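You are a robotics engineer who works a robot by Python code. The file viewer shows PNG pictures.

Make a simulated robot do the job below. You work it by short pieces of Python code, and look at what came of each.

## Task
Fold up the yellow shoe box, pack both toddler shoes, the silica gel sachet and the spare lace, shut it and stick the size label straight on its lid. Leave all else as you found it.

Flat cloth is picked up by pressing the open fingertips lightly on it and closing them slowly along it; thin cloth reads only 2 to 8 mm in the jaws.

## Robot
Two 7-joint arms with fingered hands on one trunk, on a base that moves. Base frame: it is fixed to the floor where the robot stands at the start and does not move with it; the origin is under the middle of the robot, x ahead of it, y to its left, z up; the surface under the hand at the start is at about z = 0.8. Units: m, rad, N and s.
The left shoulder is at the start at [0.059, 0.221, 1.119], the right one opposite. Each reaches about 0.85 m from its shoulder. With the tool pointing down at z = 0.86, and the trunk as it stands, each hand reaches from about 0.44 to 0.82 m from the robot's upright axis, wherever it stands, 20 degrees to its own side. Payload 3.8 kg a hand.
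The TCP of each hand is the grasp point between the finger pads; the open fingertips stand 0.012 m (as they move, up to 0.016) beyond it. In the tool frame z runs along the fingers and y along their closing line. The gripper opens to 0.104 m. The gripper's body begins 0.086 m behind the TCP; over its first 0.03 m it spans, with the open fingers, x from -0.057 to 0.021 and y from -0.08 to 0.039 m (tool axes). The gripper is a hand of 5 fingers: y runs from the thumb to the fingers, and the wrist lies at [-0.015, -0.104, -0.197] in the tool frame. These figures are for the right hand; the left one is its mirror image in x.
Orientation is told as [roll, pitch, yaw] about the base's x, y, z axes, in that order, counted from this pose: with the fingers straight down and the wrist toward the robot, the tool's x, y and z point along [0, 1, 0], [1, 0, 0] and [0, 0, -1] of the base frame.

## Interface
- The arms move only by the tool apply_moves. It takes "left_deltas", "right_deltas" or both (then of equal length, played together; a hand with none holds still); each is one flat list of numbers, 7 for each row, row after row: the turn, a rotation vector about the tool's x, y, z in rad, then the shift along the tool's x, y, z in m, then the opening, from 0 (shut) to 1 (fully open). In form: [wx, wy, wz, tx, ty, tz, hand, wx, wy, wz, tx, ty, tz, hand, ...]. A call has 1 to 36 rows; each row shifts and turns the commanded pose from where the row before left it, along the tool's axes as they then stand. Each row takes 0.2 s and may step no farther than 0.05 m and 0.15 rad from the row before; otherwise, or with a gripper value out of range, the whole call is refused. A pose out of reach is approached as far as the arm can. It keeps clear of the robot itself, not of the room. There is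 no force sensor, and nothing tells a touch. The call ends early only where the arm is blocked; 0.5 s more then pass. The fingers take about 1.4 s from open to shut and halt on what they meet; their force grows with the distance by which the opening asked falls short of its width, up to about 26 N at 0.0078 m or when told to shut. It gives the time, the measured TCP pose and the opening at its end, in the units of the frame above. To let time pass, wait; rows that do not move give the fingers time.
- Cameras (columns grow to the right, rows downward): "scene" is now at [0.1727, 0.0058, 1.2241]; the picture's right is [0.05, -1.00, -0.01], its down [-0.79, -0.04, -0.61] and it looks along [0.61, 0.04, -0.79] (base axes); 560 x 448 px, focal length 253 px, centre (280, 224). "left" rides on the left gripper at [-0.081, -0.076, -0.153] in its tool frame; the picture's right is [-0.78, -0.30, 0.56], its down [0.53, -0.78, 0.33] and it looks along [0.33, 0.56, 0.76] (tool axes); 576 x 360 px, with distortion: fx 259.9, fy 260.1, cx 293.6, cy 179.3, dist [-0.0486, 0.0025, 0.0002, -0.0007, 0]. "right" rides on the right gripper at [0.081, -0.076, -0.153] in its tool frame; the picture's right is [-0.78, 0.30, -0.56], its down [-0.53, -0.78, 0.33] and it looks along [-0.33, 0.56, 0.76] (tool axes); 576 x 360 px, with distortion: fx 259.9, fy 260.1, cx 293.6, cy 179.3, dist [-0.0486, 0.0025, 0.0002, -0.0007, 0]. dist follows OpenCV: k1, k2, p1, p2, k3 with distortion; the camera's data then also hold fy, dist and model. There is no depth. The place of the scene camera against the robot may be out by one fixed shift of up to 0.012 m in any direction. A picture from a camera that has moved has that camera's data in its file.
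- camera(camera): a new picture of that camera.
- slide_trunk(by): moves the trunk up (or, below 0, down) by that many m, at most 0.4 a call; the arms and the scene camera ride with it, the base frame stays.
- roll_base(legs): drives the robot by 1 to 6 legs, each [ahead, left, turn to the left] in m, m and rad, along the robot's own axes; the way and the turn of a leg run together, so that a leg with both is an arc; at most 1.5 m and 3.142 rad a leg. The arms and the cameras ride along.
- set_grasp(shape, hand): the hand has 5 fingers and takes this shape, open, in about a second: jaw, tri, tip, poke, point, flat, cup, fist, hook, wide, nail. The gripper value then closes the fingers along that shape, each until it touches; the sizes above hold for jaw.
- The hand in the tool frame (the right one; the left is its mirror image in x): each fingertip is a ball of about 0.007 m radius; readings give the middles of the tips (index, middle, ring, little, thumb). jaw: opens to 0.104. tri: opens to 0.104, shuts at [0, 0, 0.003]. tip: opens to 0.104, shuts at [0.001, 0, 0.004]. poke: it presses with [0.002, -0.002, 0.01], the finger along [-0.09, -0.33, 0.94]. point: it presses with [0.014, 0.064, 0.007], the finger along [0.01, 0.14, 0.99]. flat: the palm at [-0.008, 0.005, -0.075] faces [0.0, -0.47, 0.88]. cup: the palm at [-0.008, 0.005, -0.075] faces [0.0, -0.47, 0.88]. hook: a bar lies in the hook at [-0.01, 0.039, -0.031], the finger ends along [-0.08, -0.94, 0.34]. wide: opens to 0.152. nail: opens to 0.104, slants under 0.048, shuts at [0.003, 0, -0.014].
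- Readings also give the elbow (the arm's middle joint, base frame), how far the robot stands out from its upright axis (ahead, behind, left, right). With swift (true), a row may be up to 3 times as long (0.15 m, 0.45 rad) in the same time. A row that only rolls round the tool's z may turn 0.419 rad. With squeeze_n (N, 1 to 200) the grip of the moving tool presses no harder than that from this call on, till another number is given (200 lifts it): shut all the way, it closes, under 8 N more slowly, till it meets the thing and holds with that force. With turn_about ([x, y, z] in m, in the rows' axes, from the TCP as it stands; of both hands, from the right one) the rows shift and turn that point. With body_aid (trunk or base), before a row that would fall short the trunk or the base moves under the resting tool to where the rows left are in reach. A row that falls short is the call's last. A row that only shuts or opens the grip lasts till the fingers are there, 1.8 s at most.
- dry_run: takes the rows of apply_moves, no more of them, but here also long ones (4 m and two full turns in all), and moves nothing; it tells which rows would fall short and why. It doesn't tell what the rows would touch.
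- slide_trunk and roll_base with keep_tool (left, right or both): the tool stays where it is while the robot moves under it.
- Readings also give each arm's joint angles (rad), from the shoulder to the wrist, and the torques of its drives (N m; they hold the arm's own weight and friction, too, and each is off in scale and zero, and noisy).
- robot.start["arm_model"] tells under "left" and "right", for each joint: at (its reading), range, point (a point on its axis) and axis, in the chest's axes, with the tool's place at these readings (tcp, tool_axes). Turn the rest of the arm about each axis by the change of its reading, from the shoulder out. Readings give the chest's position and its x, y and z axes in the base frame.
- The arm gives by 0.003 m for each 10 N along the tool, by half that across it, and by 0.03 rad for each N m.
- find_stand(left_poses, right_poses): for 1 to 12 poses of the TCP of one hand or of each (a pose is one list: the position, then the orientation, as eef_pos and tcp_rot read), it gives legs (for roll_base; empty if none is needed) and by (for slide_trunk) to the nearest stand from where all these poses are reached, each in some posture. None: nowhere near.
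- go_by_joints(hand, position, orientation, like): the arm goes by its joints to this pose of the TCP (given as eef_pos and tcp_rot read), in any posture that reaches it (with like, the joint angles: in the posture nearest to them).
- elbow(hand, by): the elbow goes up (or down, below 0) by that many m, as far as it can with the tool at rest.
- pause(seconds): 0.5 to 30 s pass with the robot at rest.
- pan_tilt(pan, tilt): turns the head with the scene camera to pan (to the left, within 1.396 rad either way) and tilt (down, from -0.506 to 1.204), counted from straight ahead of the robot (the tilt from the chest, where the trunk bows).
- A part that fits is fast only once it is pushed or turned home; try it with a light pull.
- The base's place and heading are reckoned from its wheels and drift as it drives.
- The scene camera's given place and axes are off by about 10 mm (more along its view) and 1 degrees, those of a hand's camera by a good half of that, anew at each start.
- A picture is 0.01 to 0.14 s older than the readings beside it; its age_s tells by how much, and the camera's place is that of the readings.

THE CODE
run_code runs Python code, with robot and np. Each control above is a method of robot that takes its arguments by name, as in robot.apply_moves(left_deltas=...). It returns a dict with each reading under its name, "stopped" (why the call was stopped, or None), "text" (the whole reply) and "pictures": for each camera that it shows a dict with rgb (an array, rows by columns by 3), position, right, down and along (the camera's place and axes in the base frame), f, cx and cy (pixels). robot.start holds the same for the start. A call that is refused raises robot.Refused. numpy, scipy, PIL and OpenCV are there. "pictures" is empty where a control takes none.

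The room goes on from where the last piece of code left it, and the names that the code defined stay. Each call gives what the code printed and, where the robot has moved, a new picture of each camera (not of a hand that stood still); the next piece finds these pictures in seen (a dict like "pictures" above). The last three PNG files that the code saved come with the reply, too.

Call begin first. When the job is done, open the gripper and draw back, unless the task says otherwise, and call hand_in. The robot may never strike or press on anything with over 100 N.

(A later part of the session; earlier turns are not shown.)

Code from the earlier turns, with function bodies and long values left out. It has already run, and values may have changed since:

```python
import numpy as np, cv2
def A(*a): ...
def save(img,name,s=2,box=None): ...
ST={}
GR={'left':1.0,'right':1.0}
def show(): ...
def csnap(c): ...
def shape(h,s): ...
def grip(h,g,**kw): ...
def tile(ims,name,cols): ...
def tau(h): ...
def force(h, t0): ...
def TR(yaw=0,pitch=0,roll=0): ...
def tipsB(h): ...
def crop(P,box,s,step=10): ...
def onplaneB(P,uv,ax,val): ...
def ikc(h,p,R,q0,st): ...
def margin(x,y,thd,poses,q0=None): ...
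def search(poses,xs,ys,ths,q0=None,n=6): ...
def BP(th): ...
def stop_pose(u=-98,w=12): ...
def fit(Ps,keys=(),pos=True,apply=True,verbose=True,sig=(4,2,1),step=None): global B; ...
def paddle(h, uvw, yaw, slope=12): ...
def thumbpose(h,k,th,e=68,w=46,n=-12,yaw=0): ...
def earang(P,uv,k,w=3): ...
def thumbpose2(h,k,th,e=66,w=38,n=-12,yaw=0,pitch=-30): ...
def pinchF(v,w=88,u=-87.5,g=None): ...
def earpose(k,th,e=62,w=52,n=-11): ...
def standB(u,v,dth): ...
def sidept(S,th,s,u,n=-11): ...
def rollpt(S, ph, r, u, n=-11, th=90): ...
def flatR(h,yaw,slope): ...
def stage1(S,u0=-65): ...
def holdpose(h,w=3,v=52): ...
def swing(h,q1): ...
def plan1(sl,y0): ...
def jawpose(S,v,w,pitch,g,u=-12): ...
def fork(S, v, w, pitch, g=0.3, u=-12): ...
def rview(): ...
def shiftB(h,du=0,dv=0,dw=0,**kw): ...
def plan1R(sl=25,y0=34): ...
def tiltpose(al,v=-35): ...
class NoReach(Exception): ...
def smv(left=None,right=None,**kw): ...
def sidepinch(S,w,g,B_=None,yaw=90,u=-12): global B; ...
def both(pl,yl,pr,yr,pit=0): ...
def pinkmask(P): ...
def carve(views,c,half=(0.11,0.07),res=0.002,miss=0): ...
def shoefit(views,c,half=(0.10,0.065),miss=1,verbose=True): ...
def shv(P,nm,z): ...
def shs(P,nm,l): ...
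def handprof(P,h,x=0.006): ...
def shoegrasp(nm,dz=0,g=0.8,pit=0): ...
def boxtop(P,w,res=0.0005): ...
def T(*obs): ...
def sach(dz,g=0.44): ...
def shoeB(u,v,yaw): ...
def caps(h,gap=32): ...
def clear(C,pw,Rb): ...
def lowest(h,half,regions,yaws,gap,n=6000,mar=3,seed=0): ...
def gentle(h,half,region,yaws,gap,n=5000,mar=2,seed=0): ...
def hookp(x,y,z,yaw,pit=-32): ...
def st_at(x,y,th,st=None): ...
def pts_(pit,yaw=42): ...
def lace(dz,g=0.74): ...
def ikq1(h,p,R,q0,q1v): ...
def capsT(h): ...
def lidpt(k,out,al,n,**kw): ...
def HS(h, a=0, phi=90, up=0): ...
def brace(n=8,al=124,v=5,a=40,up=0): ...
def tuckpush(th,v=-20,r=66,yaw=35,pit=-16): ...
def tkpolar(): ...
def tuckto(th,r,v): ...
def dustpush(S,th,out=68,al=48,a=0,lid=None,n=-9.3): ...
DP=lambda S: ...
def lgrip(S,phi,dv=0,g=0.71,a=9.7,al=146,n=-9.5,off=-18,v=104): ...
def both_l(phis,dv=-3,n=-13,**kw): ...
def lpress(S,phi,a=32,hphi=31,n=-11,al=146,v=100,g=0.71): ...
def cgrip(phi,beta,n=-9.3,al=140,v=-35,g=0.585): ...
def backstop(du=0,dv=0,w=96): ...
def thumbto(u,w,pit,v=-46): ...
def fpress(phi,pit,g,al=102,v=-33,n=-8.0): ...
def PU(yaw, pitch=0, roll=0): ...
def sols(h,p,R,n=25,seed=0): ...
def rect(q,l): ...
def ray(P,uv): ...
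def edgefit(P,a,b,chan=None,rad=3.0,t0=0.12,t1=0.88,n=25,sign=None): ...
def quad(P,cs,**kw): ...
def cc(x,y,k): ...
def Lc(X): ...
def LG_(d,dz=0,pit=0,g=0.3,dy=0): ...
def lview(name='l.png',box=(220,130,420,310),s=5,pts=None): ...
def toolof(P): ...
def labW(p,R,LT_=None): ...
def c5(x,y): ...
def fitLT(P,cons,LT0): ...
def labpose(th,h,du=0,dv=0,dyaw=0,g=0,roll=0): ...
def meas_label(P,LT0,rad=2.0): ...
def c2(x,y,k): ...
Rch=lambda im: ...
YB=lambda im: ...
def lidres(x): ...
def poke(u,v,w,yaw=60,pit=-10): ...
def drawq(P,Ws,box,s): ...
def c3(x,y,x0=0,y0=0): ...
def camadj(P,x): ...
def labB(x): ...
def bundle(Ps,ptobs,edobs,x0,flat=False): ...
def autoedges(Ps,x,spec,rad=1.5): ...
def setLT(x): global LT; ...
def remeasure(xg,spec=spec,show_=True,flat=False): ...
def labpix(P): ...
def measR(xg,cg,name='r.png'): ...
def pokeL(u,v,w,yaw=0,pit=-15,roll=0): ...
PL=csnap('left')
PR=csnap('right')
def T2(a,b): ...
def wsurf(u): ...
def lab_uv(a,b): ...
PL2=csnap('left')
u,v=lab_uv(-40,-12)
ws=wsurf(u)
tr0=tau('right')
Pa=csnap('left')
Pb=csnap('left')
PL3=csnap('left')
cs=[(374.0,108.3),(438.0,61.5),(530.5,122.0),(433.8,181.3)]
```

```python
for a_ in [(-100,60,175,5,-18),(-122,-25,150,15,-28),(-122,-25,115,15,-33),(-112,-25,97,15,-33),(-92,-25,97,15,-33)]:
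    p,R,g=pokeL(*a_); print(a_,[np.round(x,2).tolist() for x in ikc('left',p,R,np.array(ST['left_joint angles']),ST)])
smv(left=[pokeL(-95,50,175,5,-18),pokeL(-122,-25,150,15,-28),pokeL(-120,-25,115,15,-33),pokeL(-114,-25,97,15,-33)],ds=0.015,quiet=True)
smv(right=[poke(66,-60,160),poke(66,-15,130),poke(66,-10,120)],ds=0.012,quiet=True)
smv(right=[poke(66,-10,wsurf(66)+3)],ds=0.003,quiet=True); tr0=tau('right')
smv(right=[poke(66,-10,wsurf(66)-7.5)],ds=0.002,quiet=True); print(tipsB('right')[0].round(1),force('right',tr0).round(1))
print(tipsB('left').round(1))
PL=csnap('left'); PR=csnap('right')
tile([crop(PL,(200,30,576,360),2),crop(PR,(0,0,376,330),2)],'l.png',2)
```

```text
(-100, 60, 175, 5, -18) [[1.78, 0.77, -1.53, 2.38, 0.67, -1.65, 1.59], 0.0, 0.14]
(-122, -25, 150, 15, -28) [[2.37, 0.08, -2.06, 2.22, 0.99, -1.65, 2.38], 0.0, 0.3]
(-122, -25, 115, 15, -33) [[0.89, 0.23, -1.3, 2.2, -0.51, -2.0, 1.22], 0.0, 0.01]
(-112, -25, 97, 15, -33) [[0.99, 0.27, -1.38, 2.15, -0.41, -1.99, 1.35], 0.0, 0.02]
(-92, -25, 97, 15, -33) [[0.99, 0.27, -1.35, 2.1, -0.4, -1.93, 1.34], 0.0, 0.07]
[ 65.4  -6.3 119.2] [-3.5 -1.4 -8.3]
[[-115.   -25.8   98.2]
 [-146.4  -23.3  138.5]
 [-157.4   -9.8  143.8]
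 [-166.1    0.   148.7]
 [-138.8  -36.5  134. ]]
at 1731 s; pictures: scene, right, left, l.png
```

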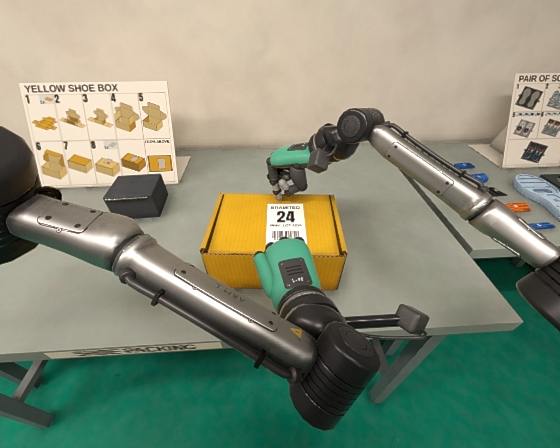

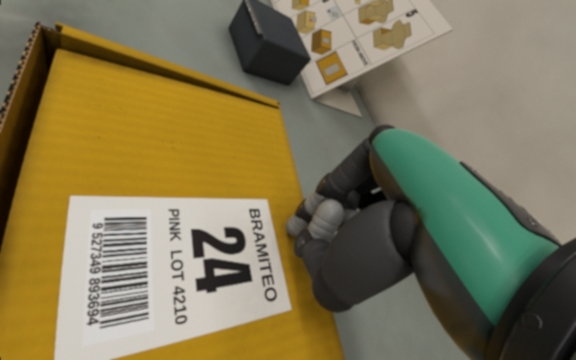

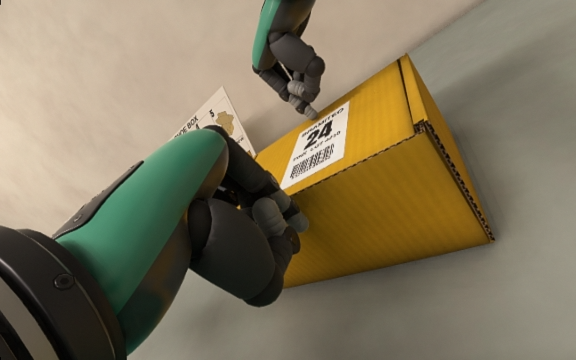

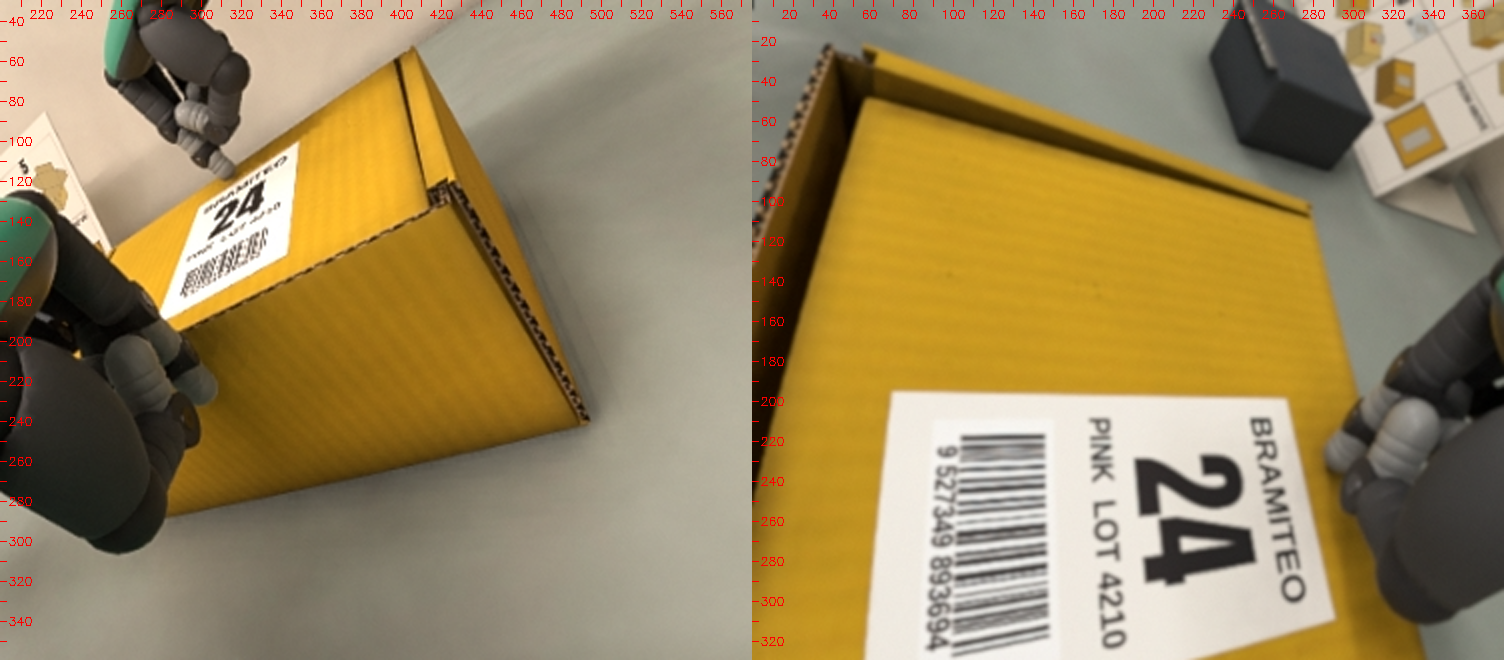

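```python
smv(left=[pokeL(-108,-25,97,15,-33)],ds=0.002,quiet=True); t0=tau('left')
ims=[crop(csnap('right'),(10,10,110,110),4)]
for u in (-102,-98,-94,-91,-88.5):
    smv(left=[pokeL(u,-25,97,15,-33)],ds=0.002,quiet=True)
    f=force('left',t0); print(u,tipsB('left')[0].round(1),f.round(1),tipsB('right')[0].round(1))
    ims.append(crop(csnap('right'),(10,10,110,110),4))
    if abs(f[0])>7: break
robot.pause(seconds=1.5)
smv(left=[pokeL(-112,-25,97,15,-33)],ds=0.002,quiet=True); robot.pause(seconds=1)
ims.append(crop(csnap('right'),(10,10,110,110),4))
tile(ims,'r.png',4)
```

```text
-102 [-101.9  -25.7   96.4] [ 0.2 -0.7  0.7] [ 65.   -6.9 118.5]
-98 [-95.8 -25.4  99.7] [ 1.5 -1.9 -0.7] [ 65.3  -6.6 118.4]
-94 [-94.1 -24.7  99.1] [ 2.9 -1.2 -1.3] [ 65.4  -5.1 118.1]
-91 [-94.1 -27.7  97. ] [ 0.9 -0.3 -0.1] [ 66.5  -4.8 120.4]
-88.5 [-94.1 -28.   97. ] [ 4.1 -1.9  0.2] [ 67.6  -5.3 119.5]
at 1742 s; pictures: scene, left, r.png
```

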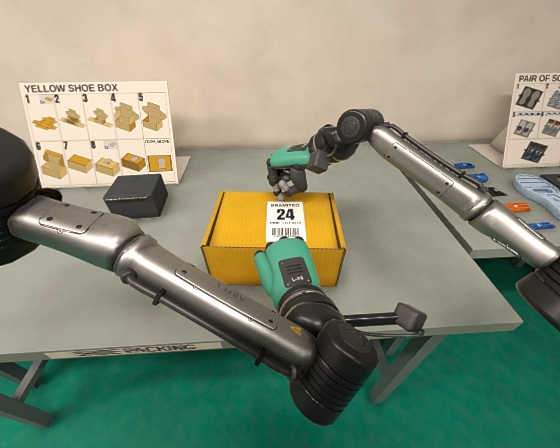

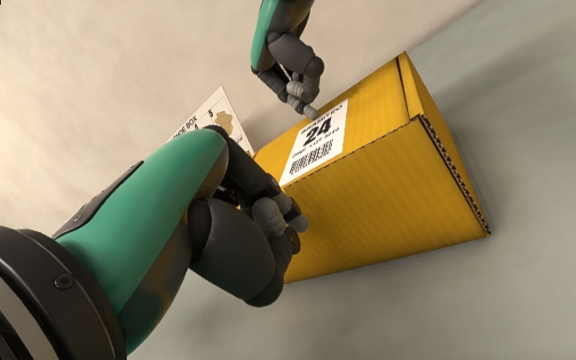

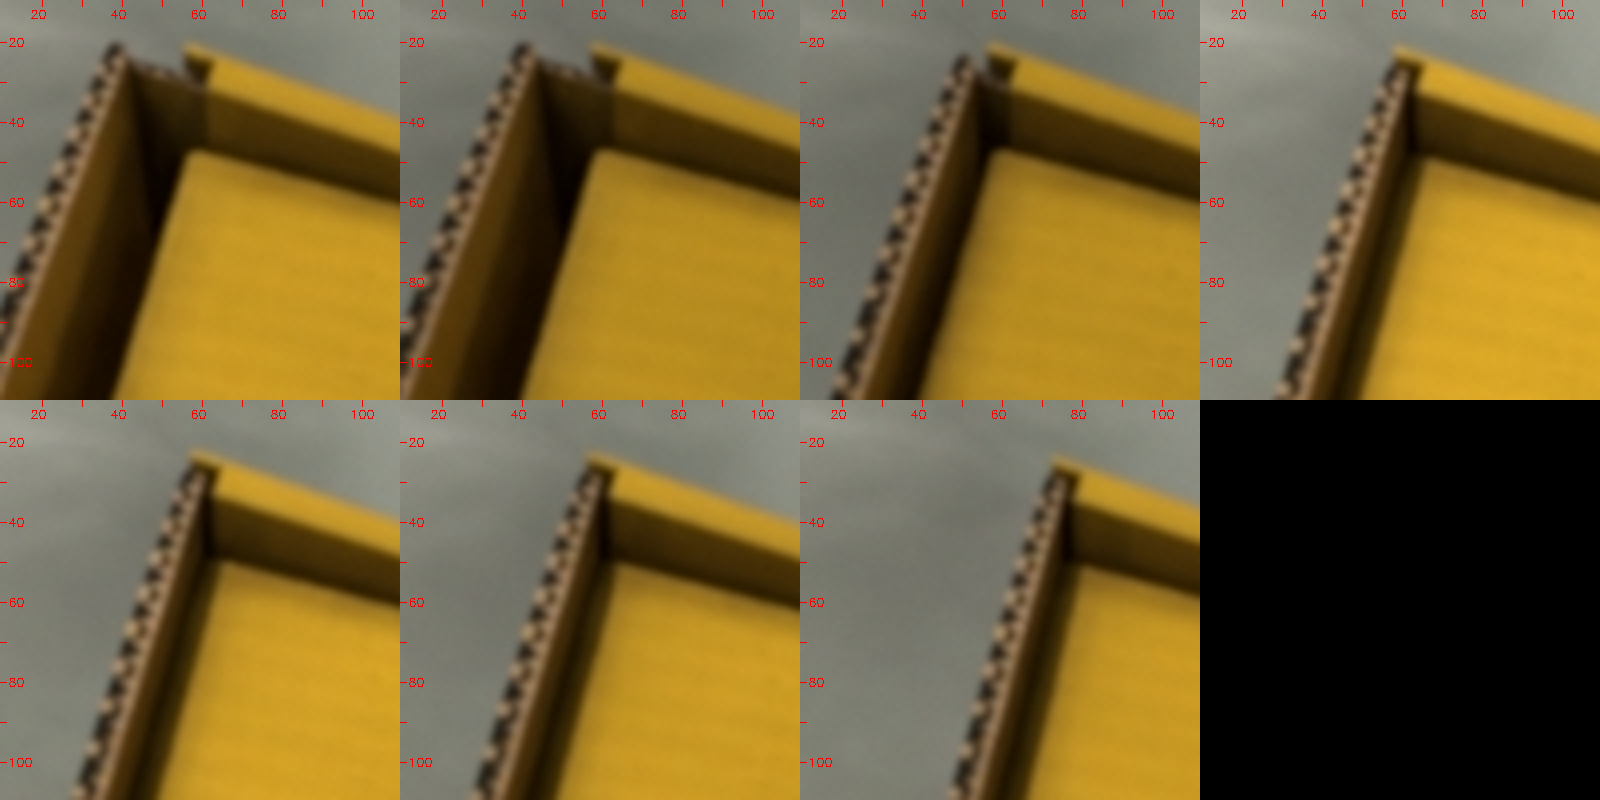

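```python
smv(right=[poke(66,-10,125)],ds=0.003,quiet=True)
smv(left=[pokeL(-120,-25,115,15,-33),pokeL(-120,-25,150,15,-28),pokeL(-95,50,175,5,-18),pokeL(-72,110,165,0,-15)],ds=0.015,quiet=True)
smv(right=[poke(70,-90,180)],ds=0.015,quiet=True); robot.pause(seconds=0.5)
Pa=csnap('left')
u,v=lab_uv(-25,-12); u+=4; ws=wsurf(u)
smv(right=[poke(u,v,ws+25),poke(u,v,ws+8)],ds=0.015,quiet=True)
smv(right=[poke(u,v,ws+3)],ds=0.003,quiet=True); tr0=tau('right')
smv(right=[poke(u,v,ws-4.5)],ds=0.002,quiet=True); print(tipsB('right')[0].round(1),force('right',tr0).round(1))
smv(right=[poke(u,v+12,ws-4.5)],ds=0.0015,quiet=True); print(tipsB('right')[0].round(1),force('right',tr0).round(1))
smv(right=[poke(u,v+12,ws+10)],ds=0.003,quiet=True)
smv(right=[poke(70,-90,180)],ds=0.015,quiet=True); robot.pause(seconds=0.5)
Pb=csnap('left'); tile([crop(x_,(260,0,576,320),2.5) for x_ in (Pa,Pb)],'l.png',2)
```

```text
[-28.5 -30.8 113.6] [ 0.9 -0.6 -3.6]
[-26.8 -18.6 114. ] [ 0.9  2.8 -5.6]
at 1760 s; pictures: scene, right, left, l.png
```

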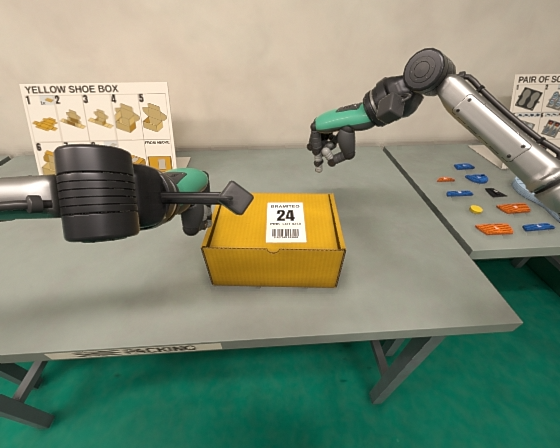

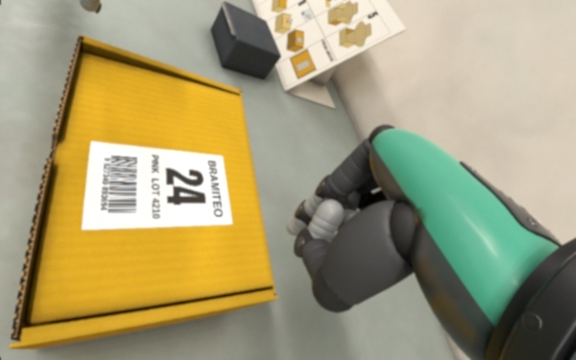

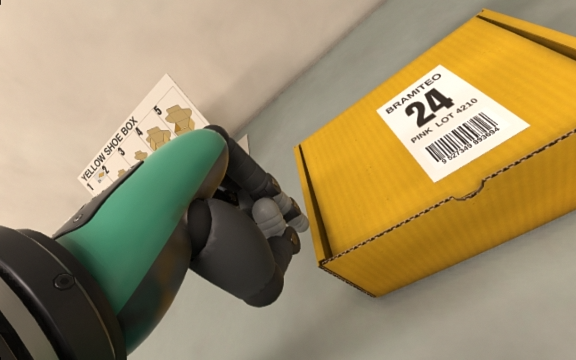

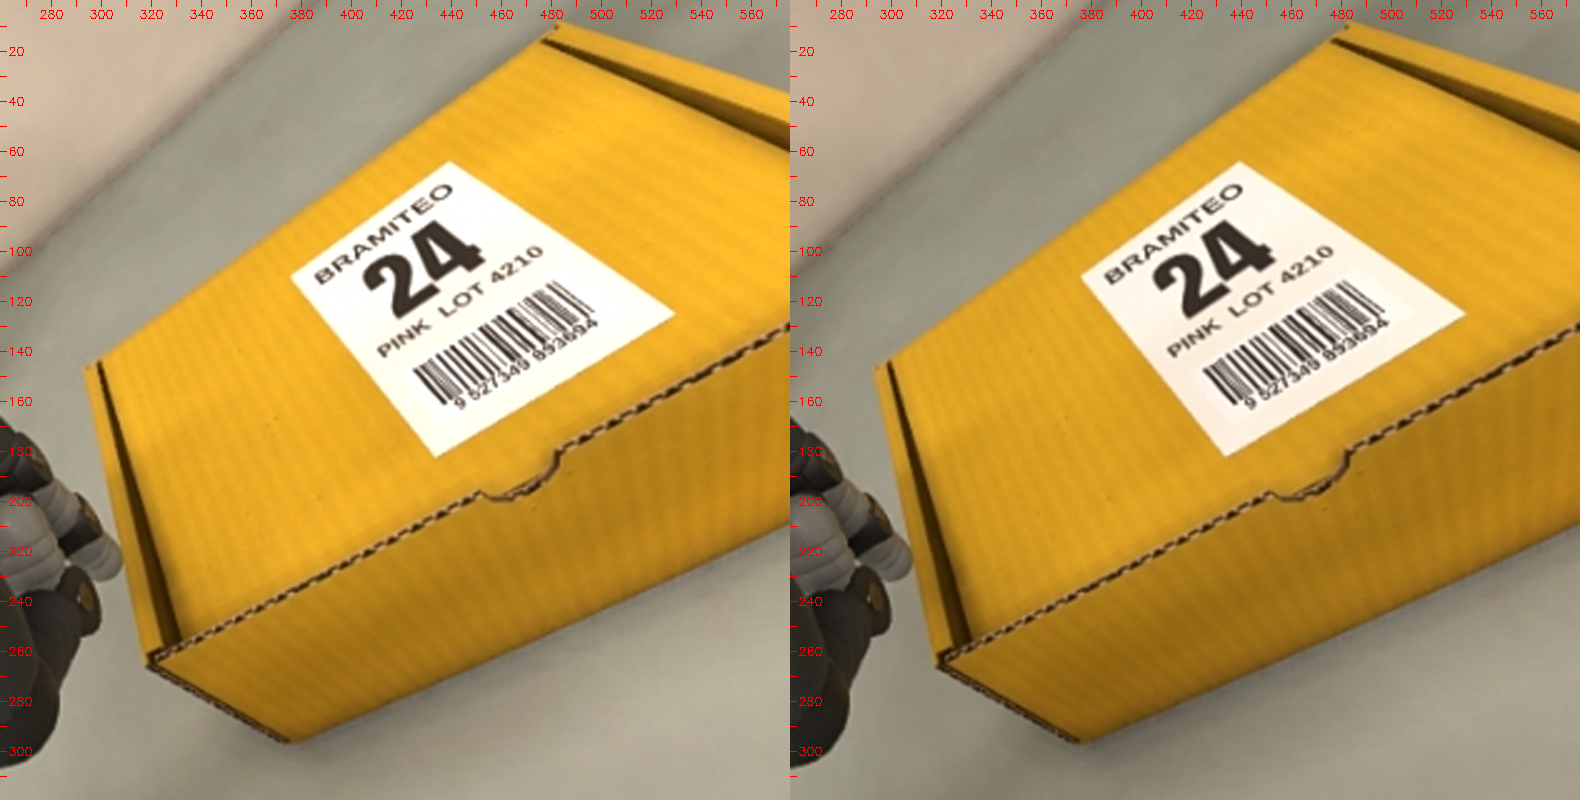

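```python
smv(left=[(A(0.46,0.12,1.04),TR(0,-15),GR['left']),(A(0.48,0.27,1.06),TR(0,-15),GR['left'])],right=[(A(0.52,-0.30,1.05),TR(40,-12),1),(A(0.47,-0.45,1.07),TR(10,-15),1)],ds=0.025,quiet=True)
shape('left','jaw'); shape('right','jaw'); grip('left',1.0); grip('right',1.0)
Sa=csnap('scene')
robot.pause(seconds=30)
Sb=csnap('scene'); show()
tile([crop(x_,(185,175,365,305),4) for x_ in (Sa,Sb)],'s2.png',2)
print(np.abs(Sa['rgb'][185:295,195:355].astype(float)/Sa['rgb'][185:295,195:355].mean()-Sb['rgb'][185:295,195:355]/Sb['rgb'][185:295,195:355].mean()).mean())
save(Sb['rgb'],'s.png',2)
save(robot.start['pictures']['scene']['rgb'],'s0.png',2)
```

```text
left [0.4806 0.2685 1.0605] [ -0.1 -15.1  -2.8] gap 0.0983 jaw q [ 2.1   1.57 -1.62  1.97  1.35 -1.    0.43] elb [0.03 0.39 1.13]
right [ 0.4714 -0.4439  1.0738] [ -0.2 -15.    7.2] gap 0.0979 jaw q [ 1.18  1.45 -0.61  2.07  1.29 -1.14  0.5 ] elb [ 0.05 -0.63  1.11]
t 1765.9 stopped None base [-0.0578, -0.1225, -0.004] trunk [-0.2, 0.256]
0.0057364142490877275
at 1796 s; pictures: scene, right, left, s2.png, s.png, s0.png
```

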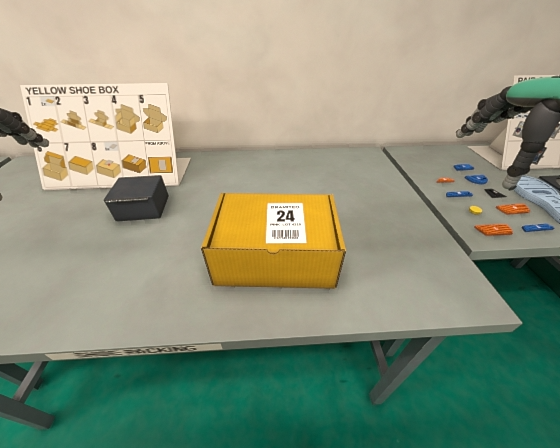

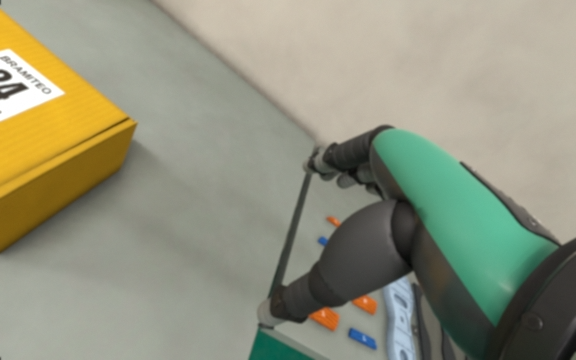

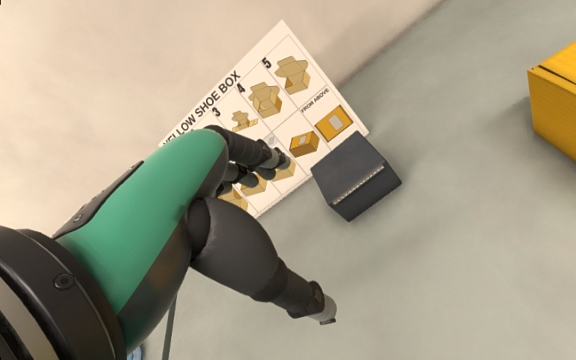

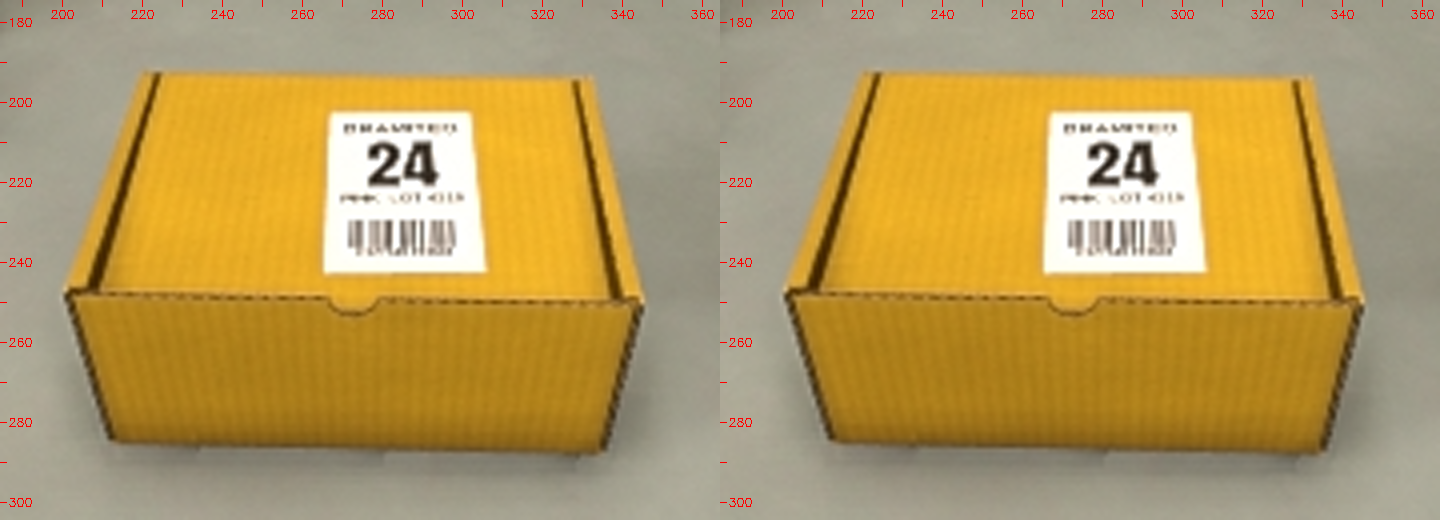

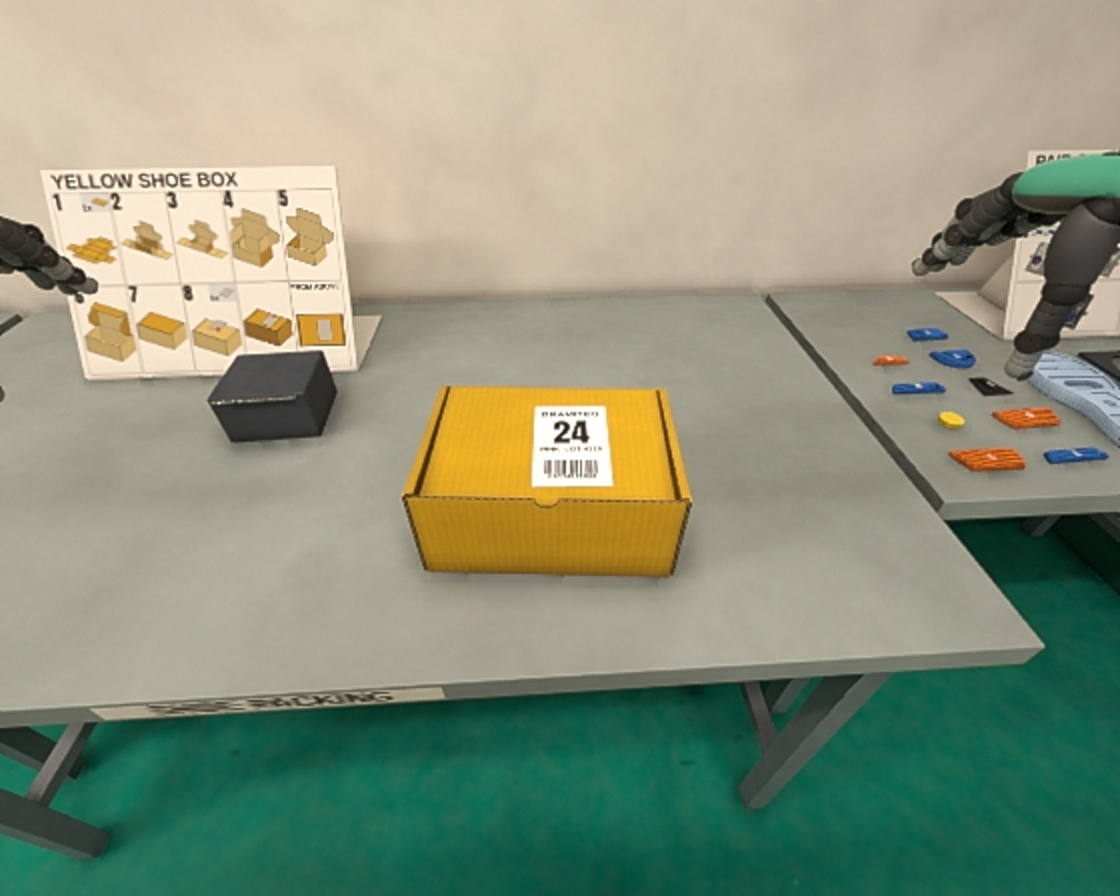

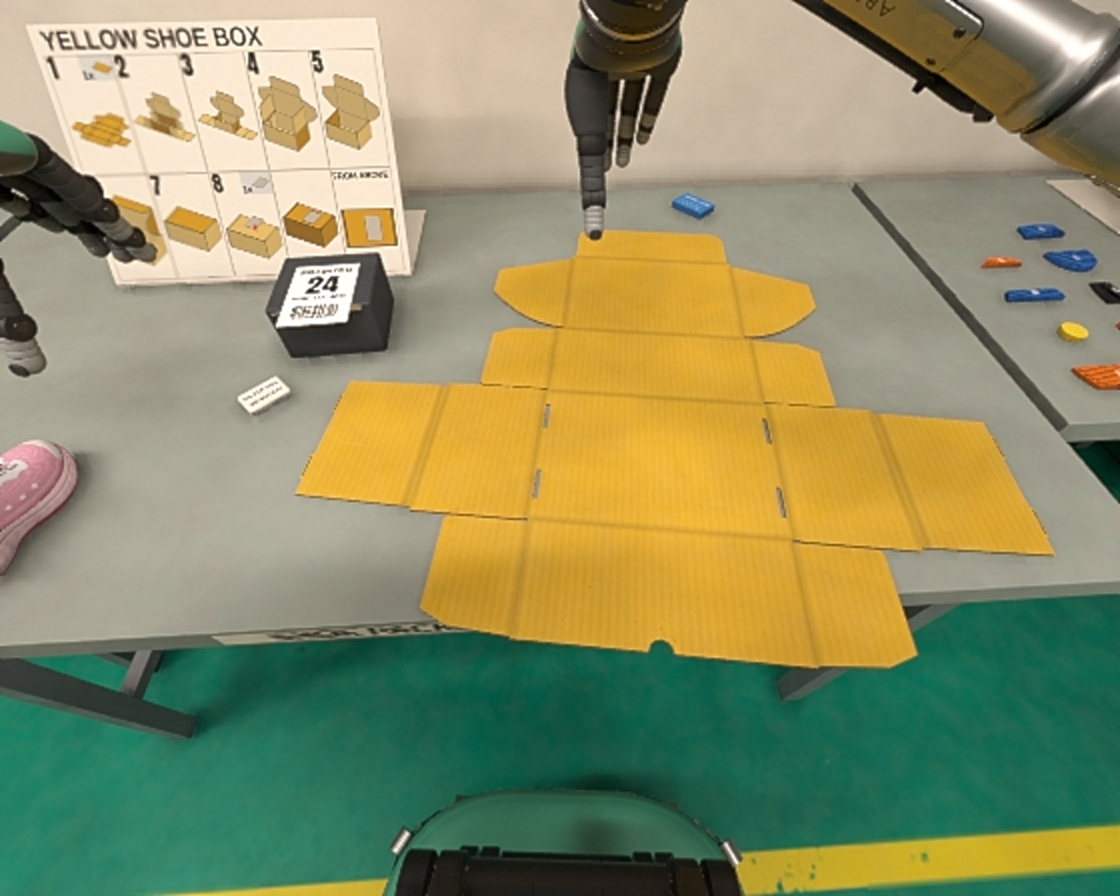

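```python
r=robot.roll_base(legs=[[-0.15,0,0]]); print(r['stopped'])
ims=[]
for p_,t_ in [(0.7,0.7),(-0.6,0.7),(0.0,0.62)]:
    r=robot.pan_tilt(pan=p_,tilt=t_); ims.append(robot.camera(camera='scene')['pictures']['scene']['rgb'])
tile([cv2.resize(i,None,fx=1.3,fy=1.3) for i in ims],'fin.png',2)
```

```text
None
at 1805 s; pictures: scene, right, left, fin.png
```

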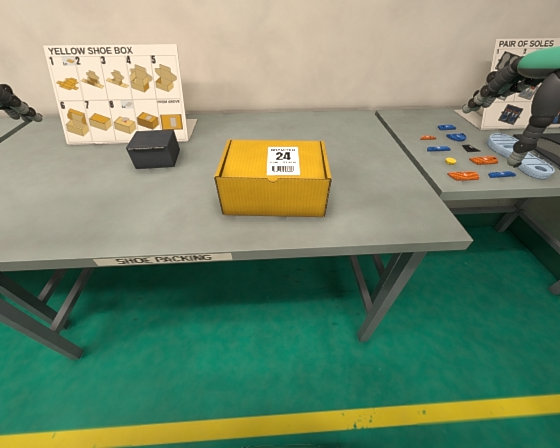

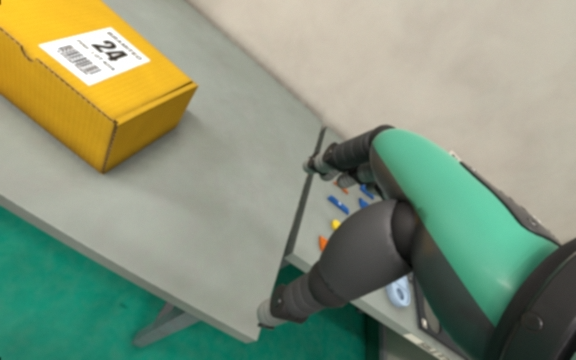

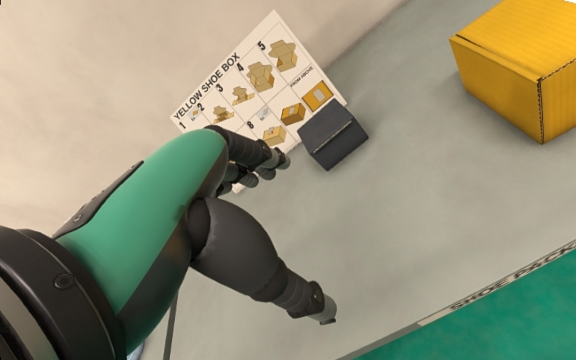

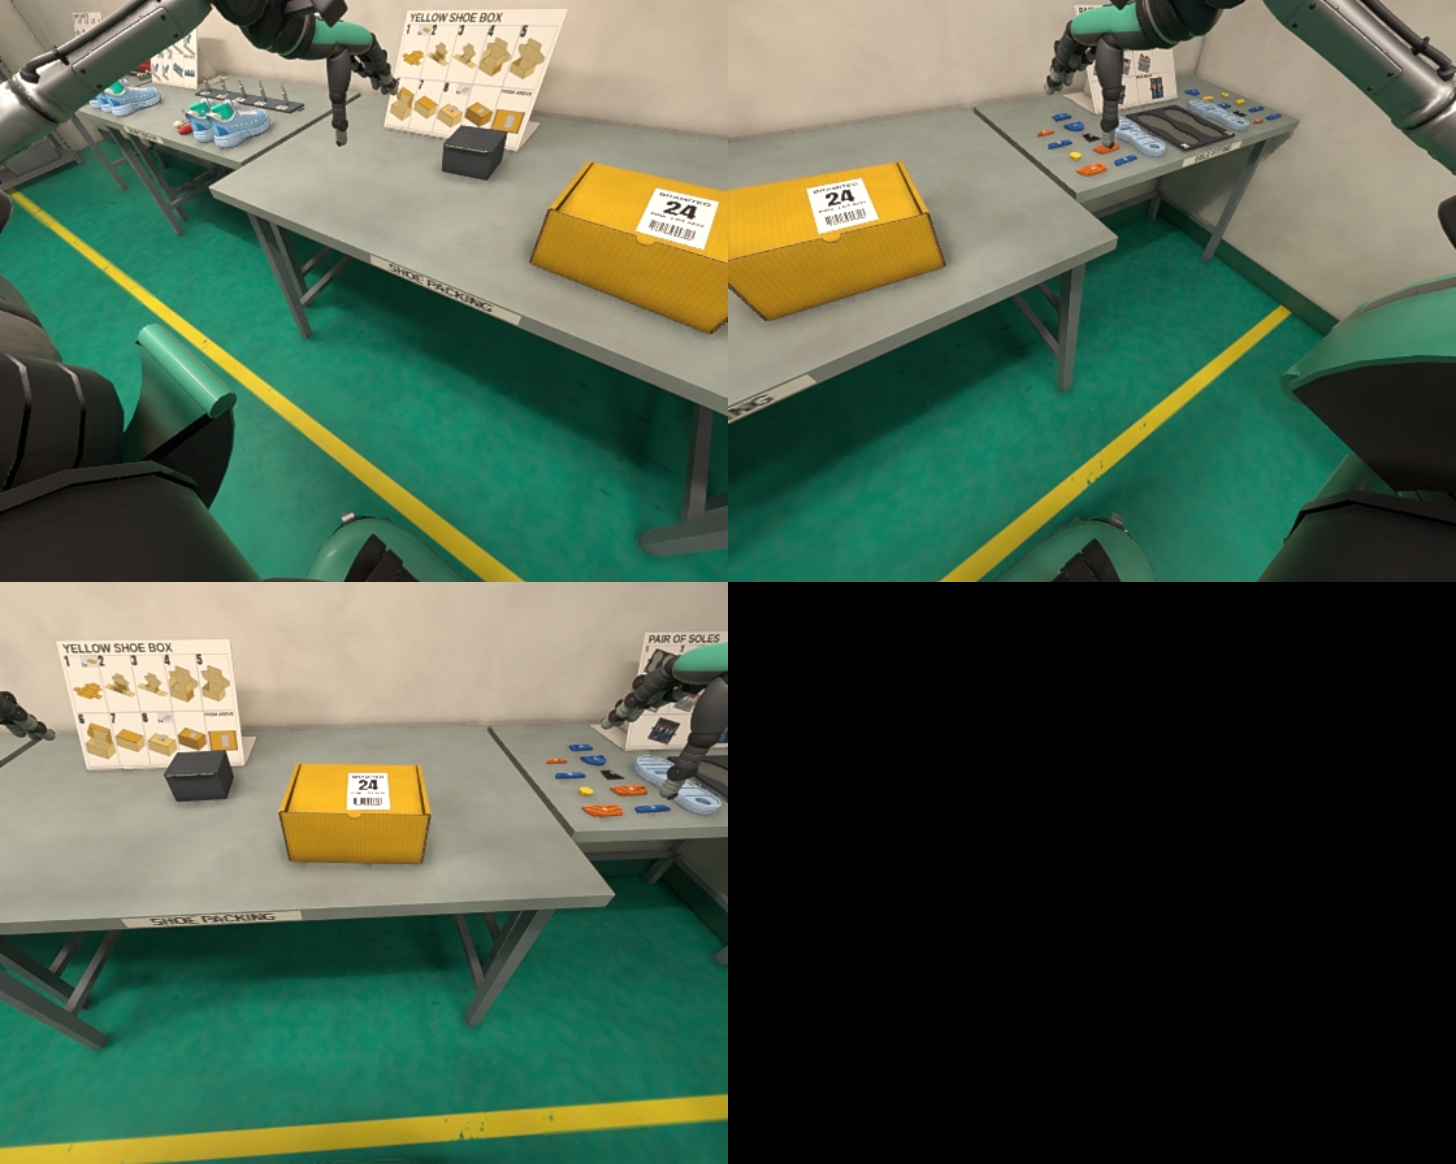

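Request:
hand_in()

```text
Handed in.
```

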